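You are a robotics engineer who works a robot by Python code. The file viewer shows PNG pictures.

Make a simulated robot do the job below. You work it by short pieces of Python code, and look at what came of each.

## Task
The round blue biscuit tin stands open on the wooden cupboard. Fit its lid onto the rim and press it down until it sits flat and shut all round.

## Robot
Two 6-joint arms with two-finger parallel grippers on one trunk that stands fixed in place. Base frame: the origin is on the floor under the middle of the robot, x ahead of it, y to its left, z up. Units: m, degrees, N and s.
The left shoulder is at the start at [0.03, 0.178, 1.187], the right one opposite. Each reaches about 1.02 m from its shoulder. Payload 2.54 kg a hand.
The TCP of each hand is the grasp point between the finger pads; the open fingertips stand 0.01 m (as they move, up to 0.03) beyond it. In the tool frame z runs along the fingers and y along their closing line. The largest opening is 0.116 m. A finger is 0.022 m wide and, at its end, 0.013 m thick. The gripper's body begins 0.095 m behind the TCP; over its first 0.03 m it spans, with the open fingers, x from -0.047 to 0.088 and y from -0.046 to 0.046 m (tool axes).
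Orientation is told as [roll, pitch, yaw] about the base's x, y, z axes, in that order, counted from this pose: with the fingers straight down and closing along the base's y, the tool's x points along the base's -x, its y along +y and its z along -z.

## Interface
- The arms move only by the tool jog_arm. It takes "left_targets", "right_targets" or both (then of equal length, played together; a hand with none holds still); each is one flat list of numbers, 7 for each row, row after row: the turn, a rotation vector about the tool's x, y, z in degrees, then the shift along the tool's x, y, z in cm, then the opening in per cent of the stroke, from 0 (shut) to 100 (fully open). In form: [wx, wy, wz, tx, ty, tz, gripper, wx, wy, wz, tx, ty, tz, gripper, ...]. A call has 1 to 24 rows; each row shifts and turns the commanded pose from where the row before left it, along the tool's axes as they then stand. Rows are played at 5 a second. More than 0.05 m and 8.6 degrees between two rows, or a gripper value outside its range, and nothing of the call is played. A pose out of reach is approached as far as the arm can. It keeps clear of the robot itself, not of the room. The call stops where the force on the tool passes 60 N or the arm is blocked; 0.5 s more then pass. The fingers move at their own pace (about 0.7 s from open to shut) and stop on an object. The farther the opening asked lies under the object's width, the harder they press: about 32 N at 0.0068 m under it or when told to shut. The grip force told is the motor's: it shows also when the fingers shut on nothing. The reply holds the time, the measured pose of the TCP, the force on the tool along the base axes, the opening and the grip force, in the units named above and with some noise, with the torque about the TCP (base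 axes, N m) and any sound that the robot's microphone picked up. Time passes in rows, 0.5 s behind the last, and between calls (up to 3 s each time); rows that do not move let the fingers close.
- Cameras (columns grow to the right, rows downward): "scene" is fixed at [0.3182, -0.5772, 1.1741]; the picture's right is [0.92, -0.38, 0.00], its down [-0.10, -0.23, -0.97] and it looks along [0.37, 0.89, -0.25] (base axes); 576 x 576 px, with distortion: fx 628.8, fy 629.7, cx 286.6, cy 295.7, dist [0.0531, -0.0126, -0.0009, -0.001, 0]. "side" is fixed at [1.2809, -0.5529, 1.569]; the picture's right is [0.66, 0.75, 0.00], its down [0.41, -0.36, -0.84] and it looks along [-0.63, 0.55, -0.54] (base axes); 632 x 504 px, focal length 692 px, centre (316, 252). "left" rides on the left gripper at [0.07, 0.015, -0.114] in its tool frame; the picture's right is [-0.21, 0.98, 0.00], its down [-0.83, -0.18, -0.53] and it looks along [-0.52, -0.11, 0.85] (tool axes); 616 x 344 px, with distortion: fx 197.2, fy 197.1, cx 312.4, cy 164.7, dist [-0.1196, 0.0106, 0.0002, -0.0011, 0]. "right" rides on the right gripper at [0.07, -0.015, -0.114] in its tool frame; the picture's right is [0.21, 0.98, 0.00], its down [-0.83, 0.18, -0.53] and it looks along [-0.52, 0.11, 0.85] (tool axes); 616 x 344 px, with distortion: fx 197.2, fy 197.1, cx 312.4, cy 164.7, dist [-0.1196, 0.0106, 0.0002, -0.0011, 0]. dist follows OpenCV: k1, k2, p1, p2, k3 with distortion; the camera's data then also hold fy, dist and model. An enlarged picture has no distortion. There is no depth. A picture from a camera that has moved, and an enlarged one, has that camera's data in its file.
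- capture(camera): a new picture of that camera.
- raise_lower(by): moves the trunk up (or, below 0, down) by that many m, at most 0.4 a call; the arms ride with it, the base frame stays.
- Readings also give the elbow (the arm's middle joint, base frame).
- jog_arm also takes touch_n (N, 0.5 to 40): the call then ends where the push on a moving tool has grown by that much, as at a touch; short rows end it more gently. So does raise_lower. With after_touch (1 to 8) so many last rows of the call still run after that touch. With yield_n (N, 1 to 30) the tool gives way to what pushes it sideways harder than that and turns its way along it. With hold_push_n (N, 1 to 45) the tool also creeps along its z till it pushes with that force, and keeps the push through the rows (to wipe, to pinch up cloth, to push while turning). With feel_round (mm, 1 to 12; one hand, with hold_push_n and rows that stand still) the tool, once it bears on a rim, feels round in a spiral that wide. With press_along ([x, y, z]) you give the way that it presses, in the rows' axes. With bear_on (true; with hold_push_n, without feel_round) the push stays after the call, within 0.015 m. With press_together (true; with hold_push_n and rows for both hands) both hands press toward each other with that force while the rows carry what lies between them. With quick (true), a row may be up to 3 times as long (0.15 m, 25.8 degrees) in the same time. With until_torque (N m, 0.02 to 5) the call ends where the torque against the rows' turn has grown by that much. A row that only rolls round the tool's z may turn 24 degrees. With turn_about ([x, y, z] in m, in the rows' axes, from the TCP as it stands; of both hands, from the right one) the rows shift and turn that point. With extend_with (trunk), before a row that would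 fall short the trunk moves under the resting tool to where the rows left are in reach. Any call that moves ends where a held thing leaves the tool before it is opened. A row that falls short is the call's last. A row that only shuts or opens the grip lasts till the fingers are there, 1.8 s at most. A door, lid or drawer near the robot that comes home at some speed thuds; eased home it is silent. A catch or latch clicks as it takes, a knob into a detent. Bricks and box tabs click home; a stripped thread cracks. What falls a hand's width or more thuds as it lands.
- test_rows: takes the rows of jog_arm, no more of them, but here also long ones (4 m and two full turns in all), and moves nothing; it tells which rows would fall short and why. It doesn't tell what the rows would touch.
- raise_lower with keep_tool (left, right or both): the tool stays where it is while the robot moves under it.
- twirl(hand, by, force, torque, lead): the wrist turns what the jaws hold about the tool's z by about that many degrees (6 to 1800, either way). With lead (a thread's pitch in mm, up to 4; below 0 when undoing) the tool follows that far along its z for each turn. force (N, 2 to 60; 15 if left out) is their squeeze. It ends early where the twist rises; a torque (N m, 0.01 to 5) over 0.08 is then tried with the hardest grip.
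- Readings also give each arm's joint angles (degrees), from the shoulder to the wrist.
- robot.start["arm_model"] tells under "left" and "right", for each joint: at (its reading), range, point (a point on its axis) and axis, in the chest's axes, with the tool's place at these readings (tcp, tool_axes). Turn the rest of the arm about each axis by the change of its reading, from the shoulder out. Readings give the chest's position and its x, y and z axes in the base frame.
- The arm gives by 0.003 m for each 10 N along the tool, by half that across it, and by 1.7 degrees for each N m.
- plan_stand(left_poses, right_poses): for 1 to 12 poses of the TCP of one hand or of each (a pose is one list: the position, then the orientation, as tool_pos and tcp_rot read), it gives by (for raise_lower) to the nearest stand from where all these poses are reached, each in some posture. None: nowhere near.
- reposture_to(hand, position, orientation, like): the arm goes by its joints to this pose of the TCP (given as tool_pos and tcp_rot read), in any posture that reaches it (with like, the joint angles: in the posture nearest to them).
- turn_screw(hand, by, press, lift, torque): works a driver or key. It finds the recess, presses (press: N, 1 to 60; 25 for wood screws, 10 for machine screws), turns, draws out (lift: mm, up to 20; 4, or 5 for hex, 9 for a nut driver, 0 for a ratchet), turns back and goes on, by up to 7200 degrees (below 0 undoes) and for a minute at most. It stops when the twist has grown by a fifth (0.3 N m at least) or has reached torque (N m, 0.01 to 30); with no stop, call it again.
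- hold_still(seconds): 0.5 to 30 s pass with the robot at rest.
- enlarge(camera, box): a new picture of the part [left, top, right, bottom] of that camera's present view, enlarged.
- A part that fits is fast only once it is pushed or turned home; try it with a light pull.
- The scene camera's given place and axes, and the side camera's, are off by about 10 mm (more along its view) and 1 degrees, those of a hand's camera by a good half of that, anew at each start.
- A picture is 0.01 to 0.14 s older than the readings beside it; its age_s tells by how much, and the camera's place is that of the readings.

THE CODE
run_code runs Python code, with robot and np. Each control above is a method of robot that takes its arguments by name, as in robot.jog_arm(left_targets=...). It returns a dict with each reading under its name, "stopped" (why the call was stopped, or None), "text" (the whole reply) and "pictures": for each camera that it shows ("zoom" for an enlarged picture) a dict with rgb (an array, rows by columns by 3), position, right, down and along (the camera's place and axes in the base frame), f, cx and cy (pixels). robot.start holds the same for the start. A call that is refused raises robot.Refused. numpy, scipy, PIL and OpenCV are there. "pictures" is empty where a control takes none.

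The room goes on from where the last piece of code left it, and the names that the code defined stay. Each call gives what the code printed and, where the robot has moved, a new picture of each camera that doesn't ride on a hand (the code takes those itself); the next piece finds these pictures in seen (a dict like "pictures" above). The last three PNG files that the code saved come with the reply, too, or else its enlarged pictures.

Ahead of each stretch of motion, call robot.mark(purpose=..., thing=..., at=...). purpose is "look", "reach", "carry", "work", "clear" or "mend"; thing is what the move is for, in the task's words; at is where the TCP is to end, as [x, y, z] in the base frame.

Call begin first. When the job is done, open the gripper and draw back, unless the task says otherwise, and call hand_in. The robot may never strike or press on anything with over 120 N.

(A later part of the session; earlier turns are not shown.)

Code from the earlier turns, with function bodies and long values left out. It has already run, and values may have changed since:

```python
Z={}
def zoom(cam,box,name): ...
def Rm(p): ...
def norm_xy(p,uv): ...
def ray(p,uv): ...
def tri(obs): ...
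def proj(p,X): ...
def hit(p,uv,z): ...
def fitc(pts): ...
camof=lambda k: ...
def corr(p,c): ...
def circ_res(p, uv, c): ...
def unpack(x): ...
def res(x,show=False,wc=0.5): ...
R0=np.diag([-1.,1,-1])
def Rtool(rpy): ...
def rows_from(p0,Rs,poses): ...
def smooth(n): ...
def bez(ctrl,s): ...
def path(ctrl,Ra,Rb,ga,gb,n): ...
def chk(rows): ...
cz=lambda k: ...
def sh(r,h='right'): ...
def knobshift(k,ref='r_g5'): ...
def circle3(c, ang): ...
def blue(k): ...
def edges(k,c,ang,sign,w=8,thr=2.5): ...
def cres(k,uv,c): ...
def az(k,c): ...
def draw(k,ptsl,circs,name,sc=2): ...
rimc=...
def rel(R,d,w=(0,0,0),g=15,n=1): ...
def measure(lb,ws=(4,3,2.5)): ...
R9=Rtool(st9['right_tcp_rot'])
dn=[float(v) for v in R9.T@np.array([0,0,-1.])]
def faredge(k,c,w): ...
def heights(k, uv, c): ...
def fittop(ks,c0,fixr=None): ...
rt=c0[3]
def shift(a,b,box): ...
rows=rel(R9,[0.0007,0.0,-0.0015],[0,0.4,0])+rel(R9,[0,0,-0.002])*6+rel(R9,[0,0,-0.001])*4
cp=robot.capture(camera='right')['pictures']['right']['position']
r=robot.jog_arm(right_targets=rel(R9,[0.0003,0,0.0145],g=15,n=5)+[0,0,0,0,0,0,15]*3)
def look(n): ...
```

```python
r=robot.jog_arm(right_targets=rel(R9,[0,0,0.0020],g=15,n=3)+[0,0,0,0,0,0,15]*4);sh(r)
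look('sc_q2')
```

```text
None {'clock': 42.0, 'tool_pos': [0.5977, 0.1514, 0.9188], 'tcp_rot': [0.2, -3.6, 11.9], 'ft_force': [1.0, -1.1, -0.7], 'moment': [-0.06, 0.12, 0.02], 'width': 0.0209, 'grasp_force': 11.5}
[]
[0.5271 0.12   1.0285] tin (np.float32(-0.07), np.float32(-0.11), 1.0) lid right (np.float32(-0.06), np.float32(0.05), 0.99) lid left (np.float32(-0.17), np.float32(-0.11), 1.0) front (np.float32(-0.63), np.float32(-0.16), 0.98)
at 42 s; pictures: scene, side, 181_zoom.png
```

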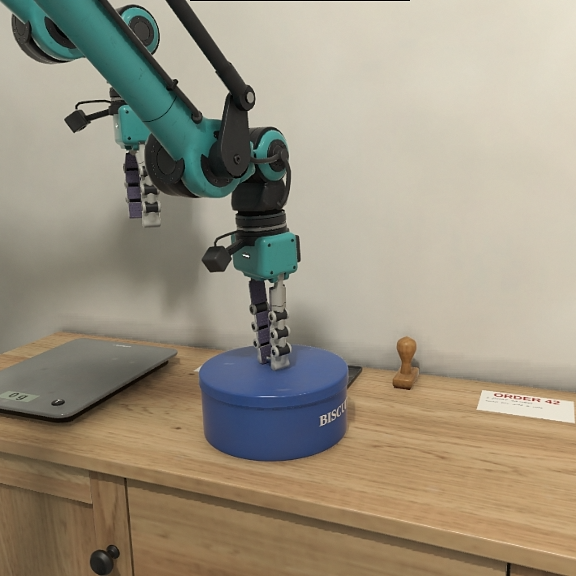

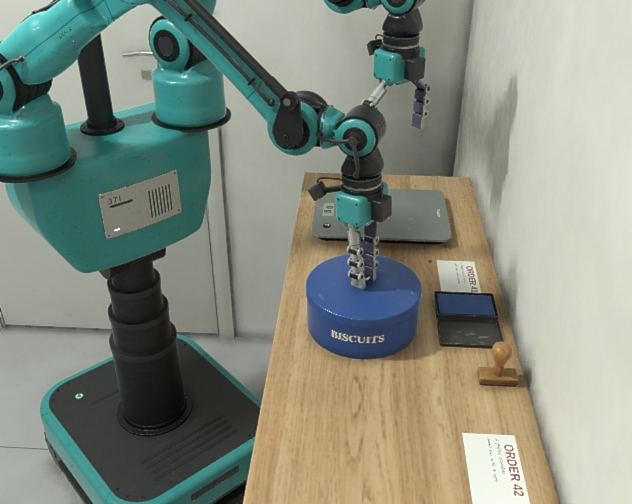

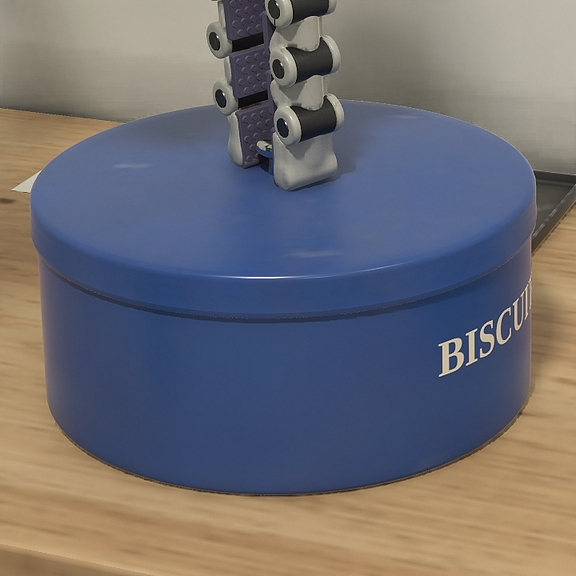

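```python
r=robot.jog_arm(right_targets=rel(R9,[0,0,0.00055],g=15,n=2)+[0,0,0,0,0,0,15]*4);sh(r)
look('sc_q3')
```

```text
None {'clock': 43.3, 'tool_pos': [0.598, 0.152, 0.9196], 'tcp_rot': [0.1, -3.7, 11.9], 'ft_force': [0.0, 1.1, 0.5], 'moment': [0.02, 0.07, 0.0], 'width': 0.0209, 'grasp_force': 11.0}
['heard: pop']
[0.5256 0.1186 1.0295] tin (np.float32(-0.18), np.float32(-0.59), 0.93) lid right (np.float32(-0.03), np.float32(-4.89), 0.99) lid left (np.float32(0.3), np.float32(-2.61), 0.96) front (np.float32(-0.24), np.float32(-2.73), 0.95)
at 43 s; pictures: scene, side, 185_zoom.png
```

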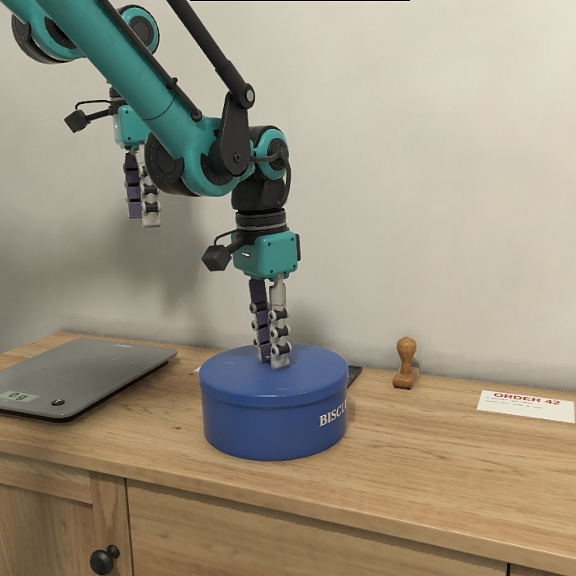

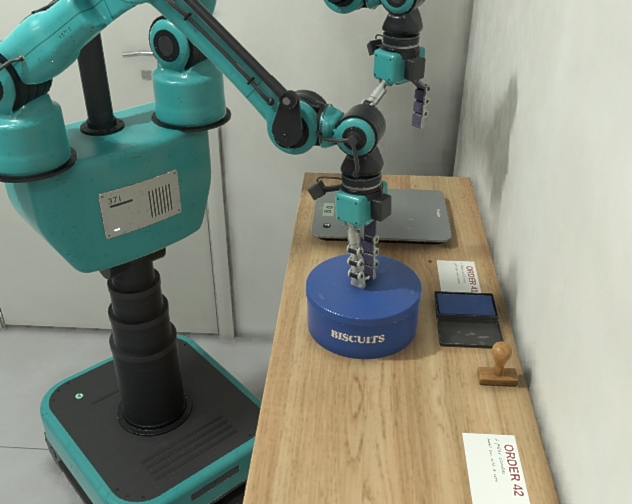

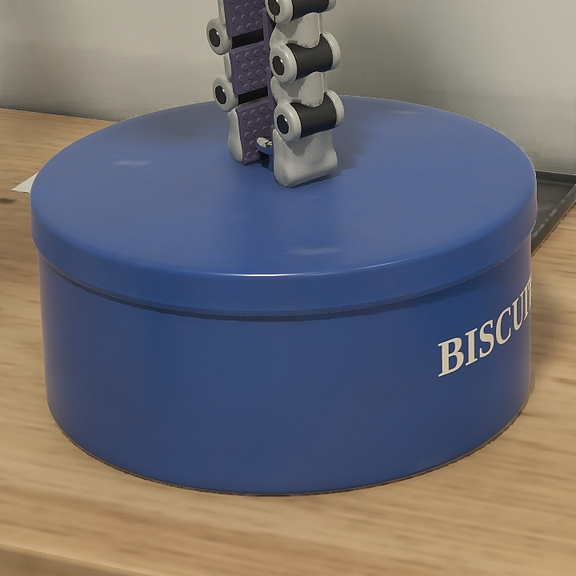

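```python
robot.mark(purpose='mend',thing='lid (freed by the pull): lift it clear',at=[0.598,0.151,0.934])
r=robot.jog_arm(right_targets=rel(R9,[0,0,0.015],g=15,n=5));sh(r)
print(robot.capture(camera='right')['pictures']['right']['position'])
zoom('right',[260,100,380,190],'r_g12');print(knobshift('r_g12'))
zoom('scene',[185,295,365,475],'sc_h7');zoom('side',[293,222,433,362],'si_h7')
c7,_=fittop(['sc_h7','si_h7'],np.r_[rimc[:2],0.9025,rt,0,0],rt)
for bx in [(45,380,90,470),(480,380,535,480),(150,490,400,545)]: print('scene',shift('sc_h','sc_h7',bx))
for bx in [(100,330,150,420),(195,385,395,440),(470,350,525,440)]: print('side',shift('si_h','si_h7',bx))
```

```text
None {'clock': 44.7, 'tool_pos': [0.5977, 0.1516, 0.9342], 'tcp_rot': [0.0, -3.8, 11.9], 'ft_force': [-0.6, 0.1, -0.5], 'moment': [-0.01, -0.04, -0.03], 'width': 0.0209, 'grasp_force': 10.9}
[]
[0.5246 0.1188 1.0453]
r_g12 (346, 616, 3) {'position': array([0.5246, 0.1188, 1.0453]), 'right': array([-0.41  ,  0.912 , -0.0138]), 'down': array([0.7335, 0.3386, 0.5894]), 'along': array([ 0.5422,  0.2315, -0.8077]), 'f': 739.0, 'cx': 277.4, 'cy': 249.8, 'age_s': 0.035}
(-1, 5, 0.9485481381416321)
sc_h7 (576, 576, 3) {'position': array([ 0.3182, -0.5772,  1.1741]), 'right': array([ 0.9233, -0.3842,  0.    ]), 'down': array([-0.0966, -0.2322, -0.9679]), 'along': array([ 0.3718,  0.8936, -0.2515]), 'f': 2015.2, 'cx': 324.9, 'cy': 3.2, 'age_s': 0.02}
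si_h7 (504, 632, 3) {'position': array([ 1.2809, -0.5529,  1.569 ]), 'right': array([0.6591, 0.7521, 0.    ]), 'down': array([ 0.4064, -0.3561, -0.8415]), 'along': array([-0.6328,  0.5546, -0.5403]), 'f': 2492.5, 'cx': 146.8, 'cy': 108.0, 'age_s': 0.041}
['sc_h7', 'si_h7'] [598.9784 148.6333 903.1455  98.7979  14.9651   8.3765] 0.25
scene (np.float32(1.07), np.float32(-0.24), 1.0)
scene (np.float32(1.06), np.float32(-0.62), 0.99)
scene (np.float32(0.21), np.float32(-0.48), 0.99)
side (np.float32(0.88), np.float32(0.14), 1.0)
side (np.float32(1.33), np.float32(0.25), 0.97)
side (np.float32(0.87), np.float32(0.57), 1.0)
at 45 s; pictures: scene, side, r_g12.png, sc_h7.png, si_h7.png
```

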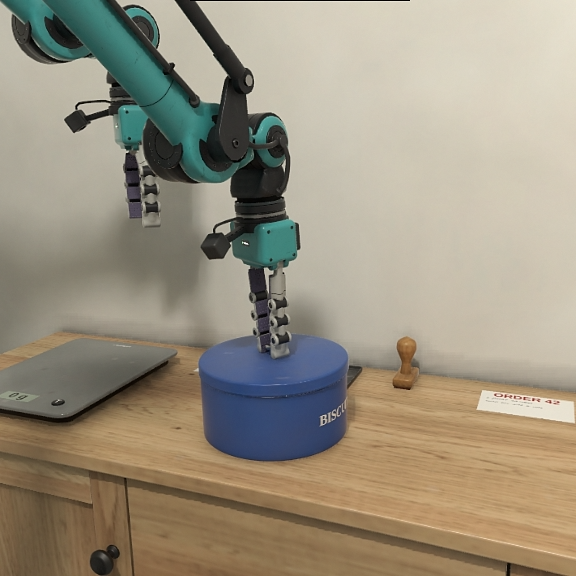

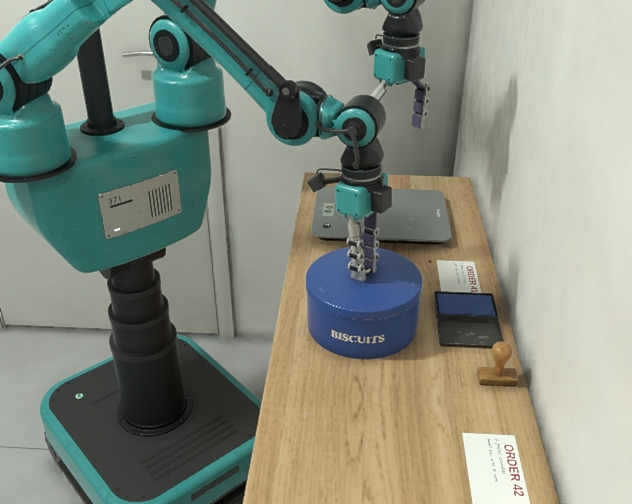

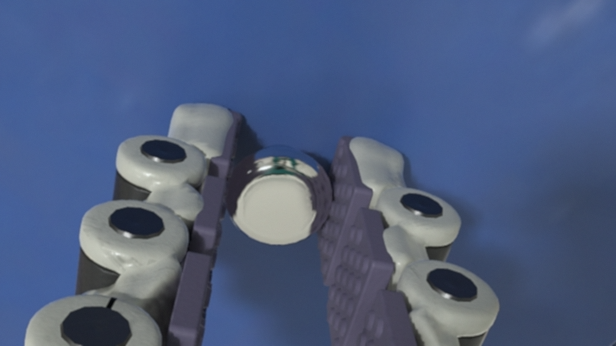

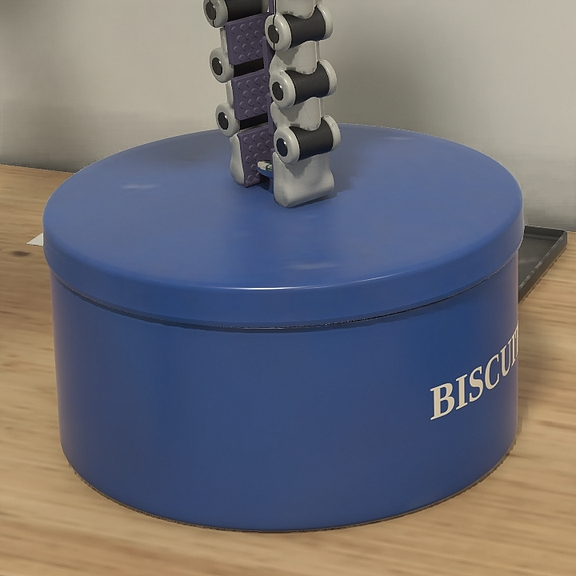

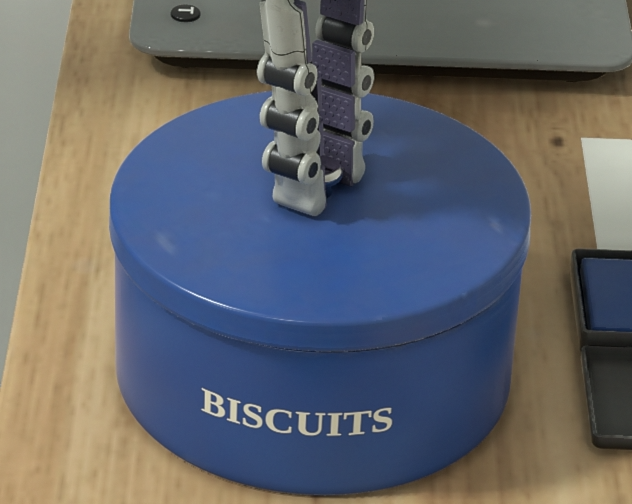

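```python
robot.mark(purpose='work',thing='press the lid home on the tin',at=[0.598,0.151,0.919])
rows=rel(R9,[0.0003,0.00035,-0.001],[-0.15,0.62,0])+rel(R9,[0,0,-0.002])*6+rel(R9,[0,0,-0.001])*4
r=robot.jog_arm(right_targets=rows,touch_n=5);sh(r)
cp=robot.capture(camera='right')['pictures']['right']['position'];print(cp)
if cp[2]<1.034:
    r=robot.jog_arm(right_targets=[0,0,0,0,0,0,12]*10,hold_push_n=42,press_along=dn);sh(r);st13=r
    print(robot.capture(camera='right')['pictures']['right']['position'])
    zoom('scene',[185,295,365,475],'sc_h8');zoom('side',[293,222,433,362],'si_h8');zoom('left',[160,100,300,220],'l_h8')
    c8,_=fittop(['sc_h8','si_h8'],np.r_[rimc[:2],0.8872,rt,0,0],rt)
```

```text
None {'clock': 47.1, 'tool_pos': [0.5988, 0.1514, 0.9201], 'tcp_rot': [0.0, -3.1, 11.9], 'ft_force': [1.0, 1.5, 3.8], 'moment': [0.05, 0.06, -0.02], 'width': 0.0209, 'grasp_force': 11.5}
[]
[0.526  0.1207 1.0315]
None {'clock': 49.9, 'tool_pos': [0.5974, 0.1505, 0.9191], 'tcp_rot': [-0.3, -3.7, 11.9], 'ft_force': [5.3, 1.2, 42.1], 'moment': [0.03, -0.01, 0.01], 'width': 0.0209, 'grasp_force': 30.5}
['heard: snap']
[0.5254 0.1208 1.0295]
sc_h8 (576, 576, 3) {'position': array([ 0.3182, -0.5772,  1.1741]), 'right': array([ 0.9233, -0.3842,  0.    ]), 'down': array([-0.0966, -0.2322, -0.9679]), 'along': array([ 0.3718,  0.8936, -0.2515]), 'f': 2015.2, 'cx': 324.9, 'cy': 3.2, 'age_s': 0.035}
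si_h8 (504, 632, 3) {'position': array([ 1.2809, -0.5529,  1.569 ]), 'right': array([0.6591, 0.7521, 0.    ]), 'down': array([ 0.4064, -0.3561, -0.8415]), 'along': array([-0.6328,  0.5546, -0.5403]), 'f': 2492.5, 'cx': 146.8, 'cy': 108.0, 'age_s': 0.022}
l_h8 (346, 616, 3) {'position': array([0.4042, 0.3598, 1.1944]), 'right': array([ 0.2145,  0.9768, -0.    ]), 'down': array([ 0.826 , -0.1814,  0.5336]), 'along': array([ 0.5213, -0.1145, -0.8456]), 'f': 517.3, 'cx': 544.3, 'cy': 187.1, 'age_s': 0.023}
['sc_h8', 'si_h8'] [598.6287 149.0147 887.1943  98.7979   4.4898   3.5253] 0.25
at 50 s; pictures: scene, side, sc_h8.png, si_h8.png, l_h8.png
```

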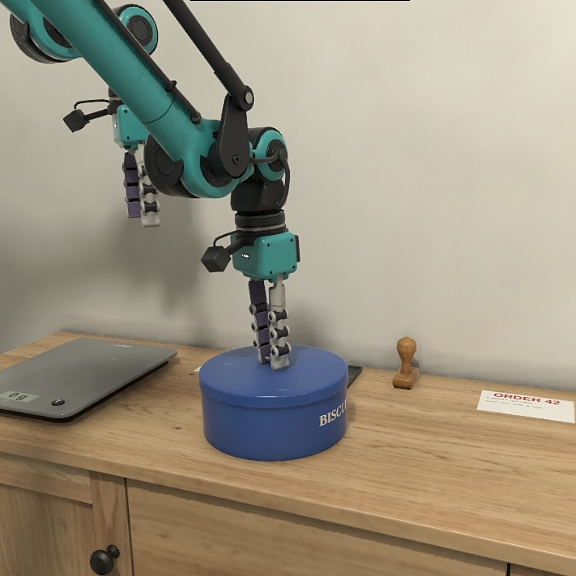

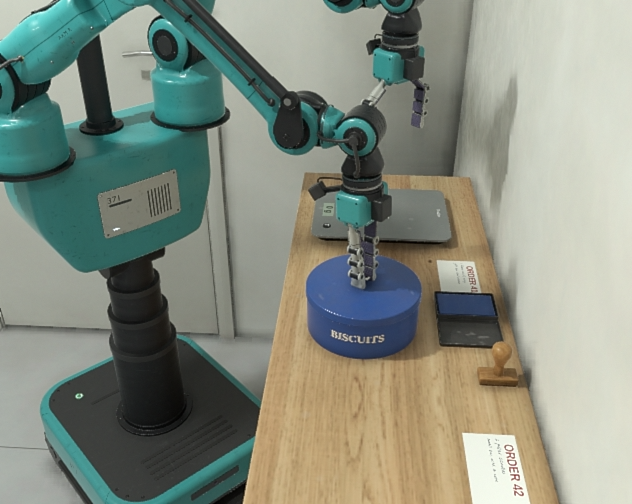

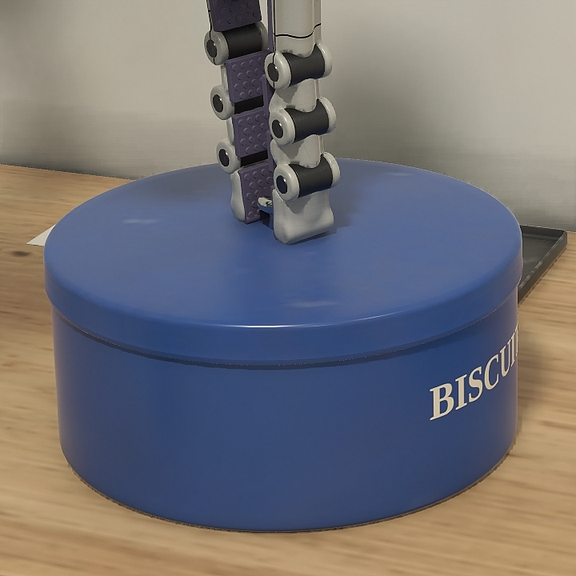

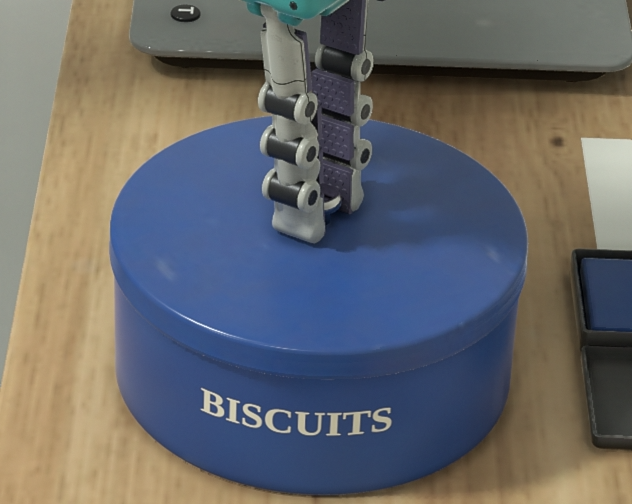

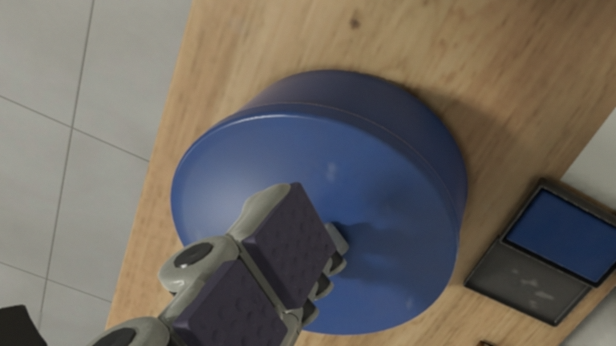

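```python
end=np.array([0.560,0.04,1.05])
robot.mark(purpose='clear',thing='lid of the biscuit tin',at=[float(v) for v in end])
r=robot.jog_arm(right_targets=rel(R9,[0.0002,0,0.012],g=15,n=4)+[0,0,0,0,0,0,40]);sh(r)
if r['right_width']>0.035:
    pc=np.array(r['right_tool_pos']);Rc=Rtool(r['right_tcp_rot'])
    rr=rows_from(pc,Rc,path([pc,pc+[0,0,0.07],pc+[0,0,0.12],end],Rc,R0,40,100,10));print(chk(rr),robot.test_rows(right_targets=rr)['text'])
    r=robot.jog_arm(right_targets=rr);sh(r)
zoom('scene',[185,295,365,475],'sc_h9');zoom('side',[293,222,433,362],'si_h9');zoom('left',[160,100,300,220],'l_h9')
c9,_=fittop(['sc_h9','si_h9'],np.r_[rimc[:2],0.8872,rt,0,0],rt)
```

```text
None {'clock': 51.4, 'tool_pos': [0.597, 0.1512, 0.9169], 'tcp_rot': [-0.1, -3.1, 12.0], 'ft_force': [-0.3, 0.3, 3.6], 'moment': [-0.04, 0.07, -0.05], 'width': 0.0464, 'grasp_force': 0.0}
[]
(10, np.float64(1.9144087825291833), np.float64(3.166196181805414)) every row is in reach
None {'clock': 54.0, 'tool_pos': [0.5599, 0.0407, 1.0478], 'tcp_rot': [0.2, -0.1, 0.4], 'ft_force': [-0.4, -0.2, 0.4], 'moment': [0.0, 0.02, -0.03], 'width': 0.1142, 'grasp_force': 0.0}
[]
sc_h9 (576, 576, 3) {'position': array([ 0.3182, -0.5772,  1.1741]), 'right': array([ 0.9233, -0.3842,  0.    ]), 'down': array([-0.0966, -0.2322, -0.9679]), 'along': array([ 0.3718,  0.8936, -0.2515]), 'f': 2015.2, 'cx': 324.9, 'cy': 3.2, 'age_s': 0.02}
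si_h9 (504, 632, 3) {'position': array([ 1.2809, -0.5529,  1.569 ]), 'right': array([0.6591, 0.7521, 0.    ]), 'down': array([ 0.4064, -0.3561, -0.8415]), 'along': array([-0.6328,  0.5546, -0.5403]), 'f': 2492.5, 'cx': 146.8, 'cy': 108.0, 'age_s': 0.041}
l_h9 (346, 616, 3) {'position': array([0.405 , 0.3596, 1.1929]), 'right': array([ 0.214 ,  0.9769, -0.0017]), 'down': array([ 0.8273, -0.1804,  0.5319]), 'along': array([ 0.5193, -0.1152, -0.8468]), 'f': 517.3, 'cx': 544.3, 'cy': 187.1, 'age_s': 0.042}
['sc_h9', 'si_h9'] [598.5941 149.0034 887.2381  98.798    1.7803   4.5933] 0.26
at 54 s; pictures: scene, side, sc_h9.png, si_h9.png, l_h9.png
```

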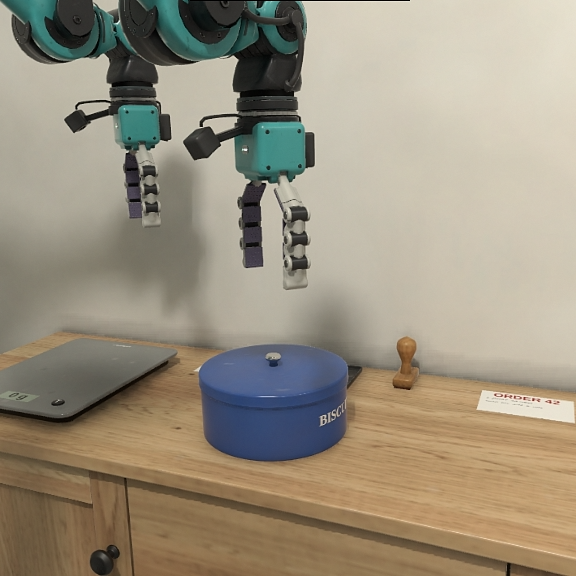

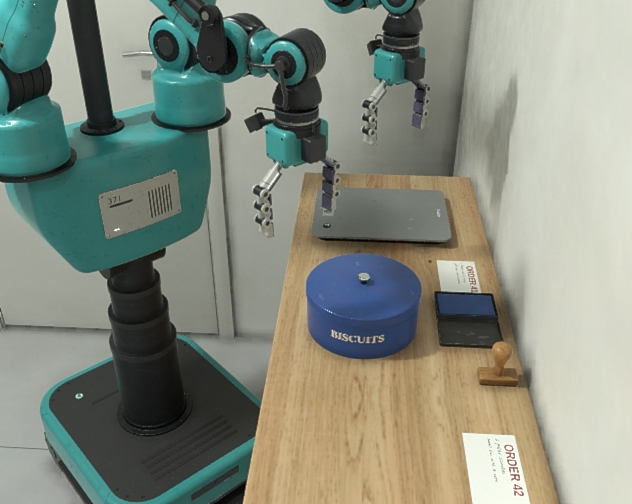

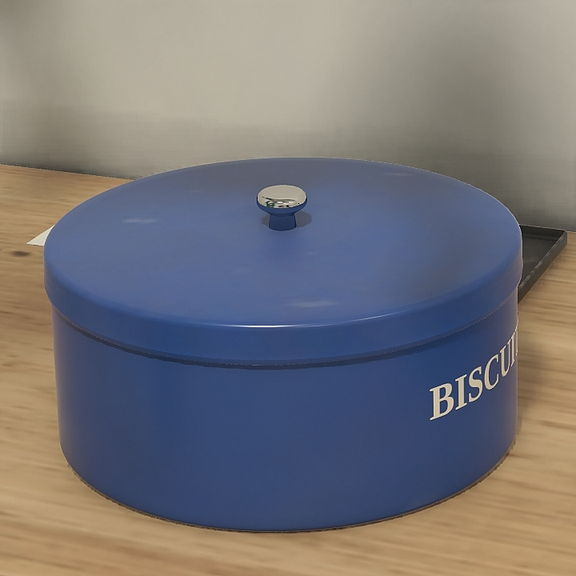

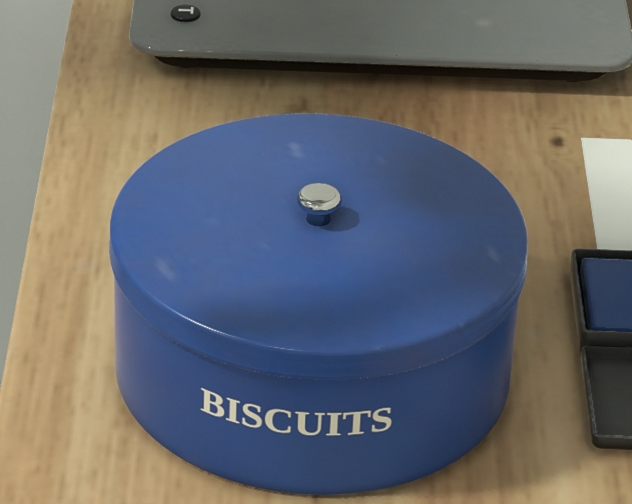

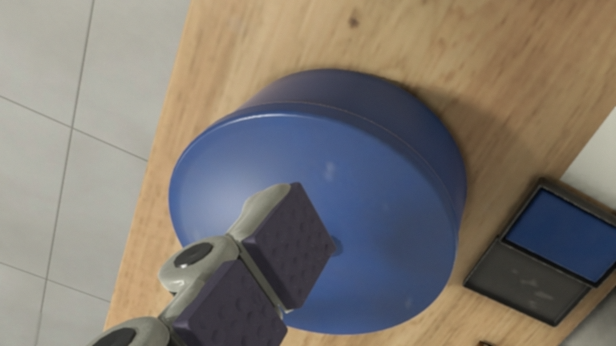

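Request:
hand_in()

```text
Handed in.
```

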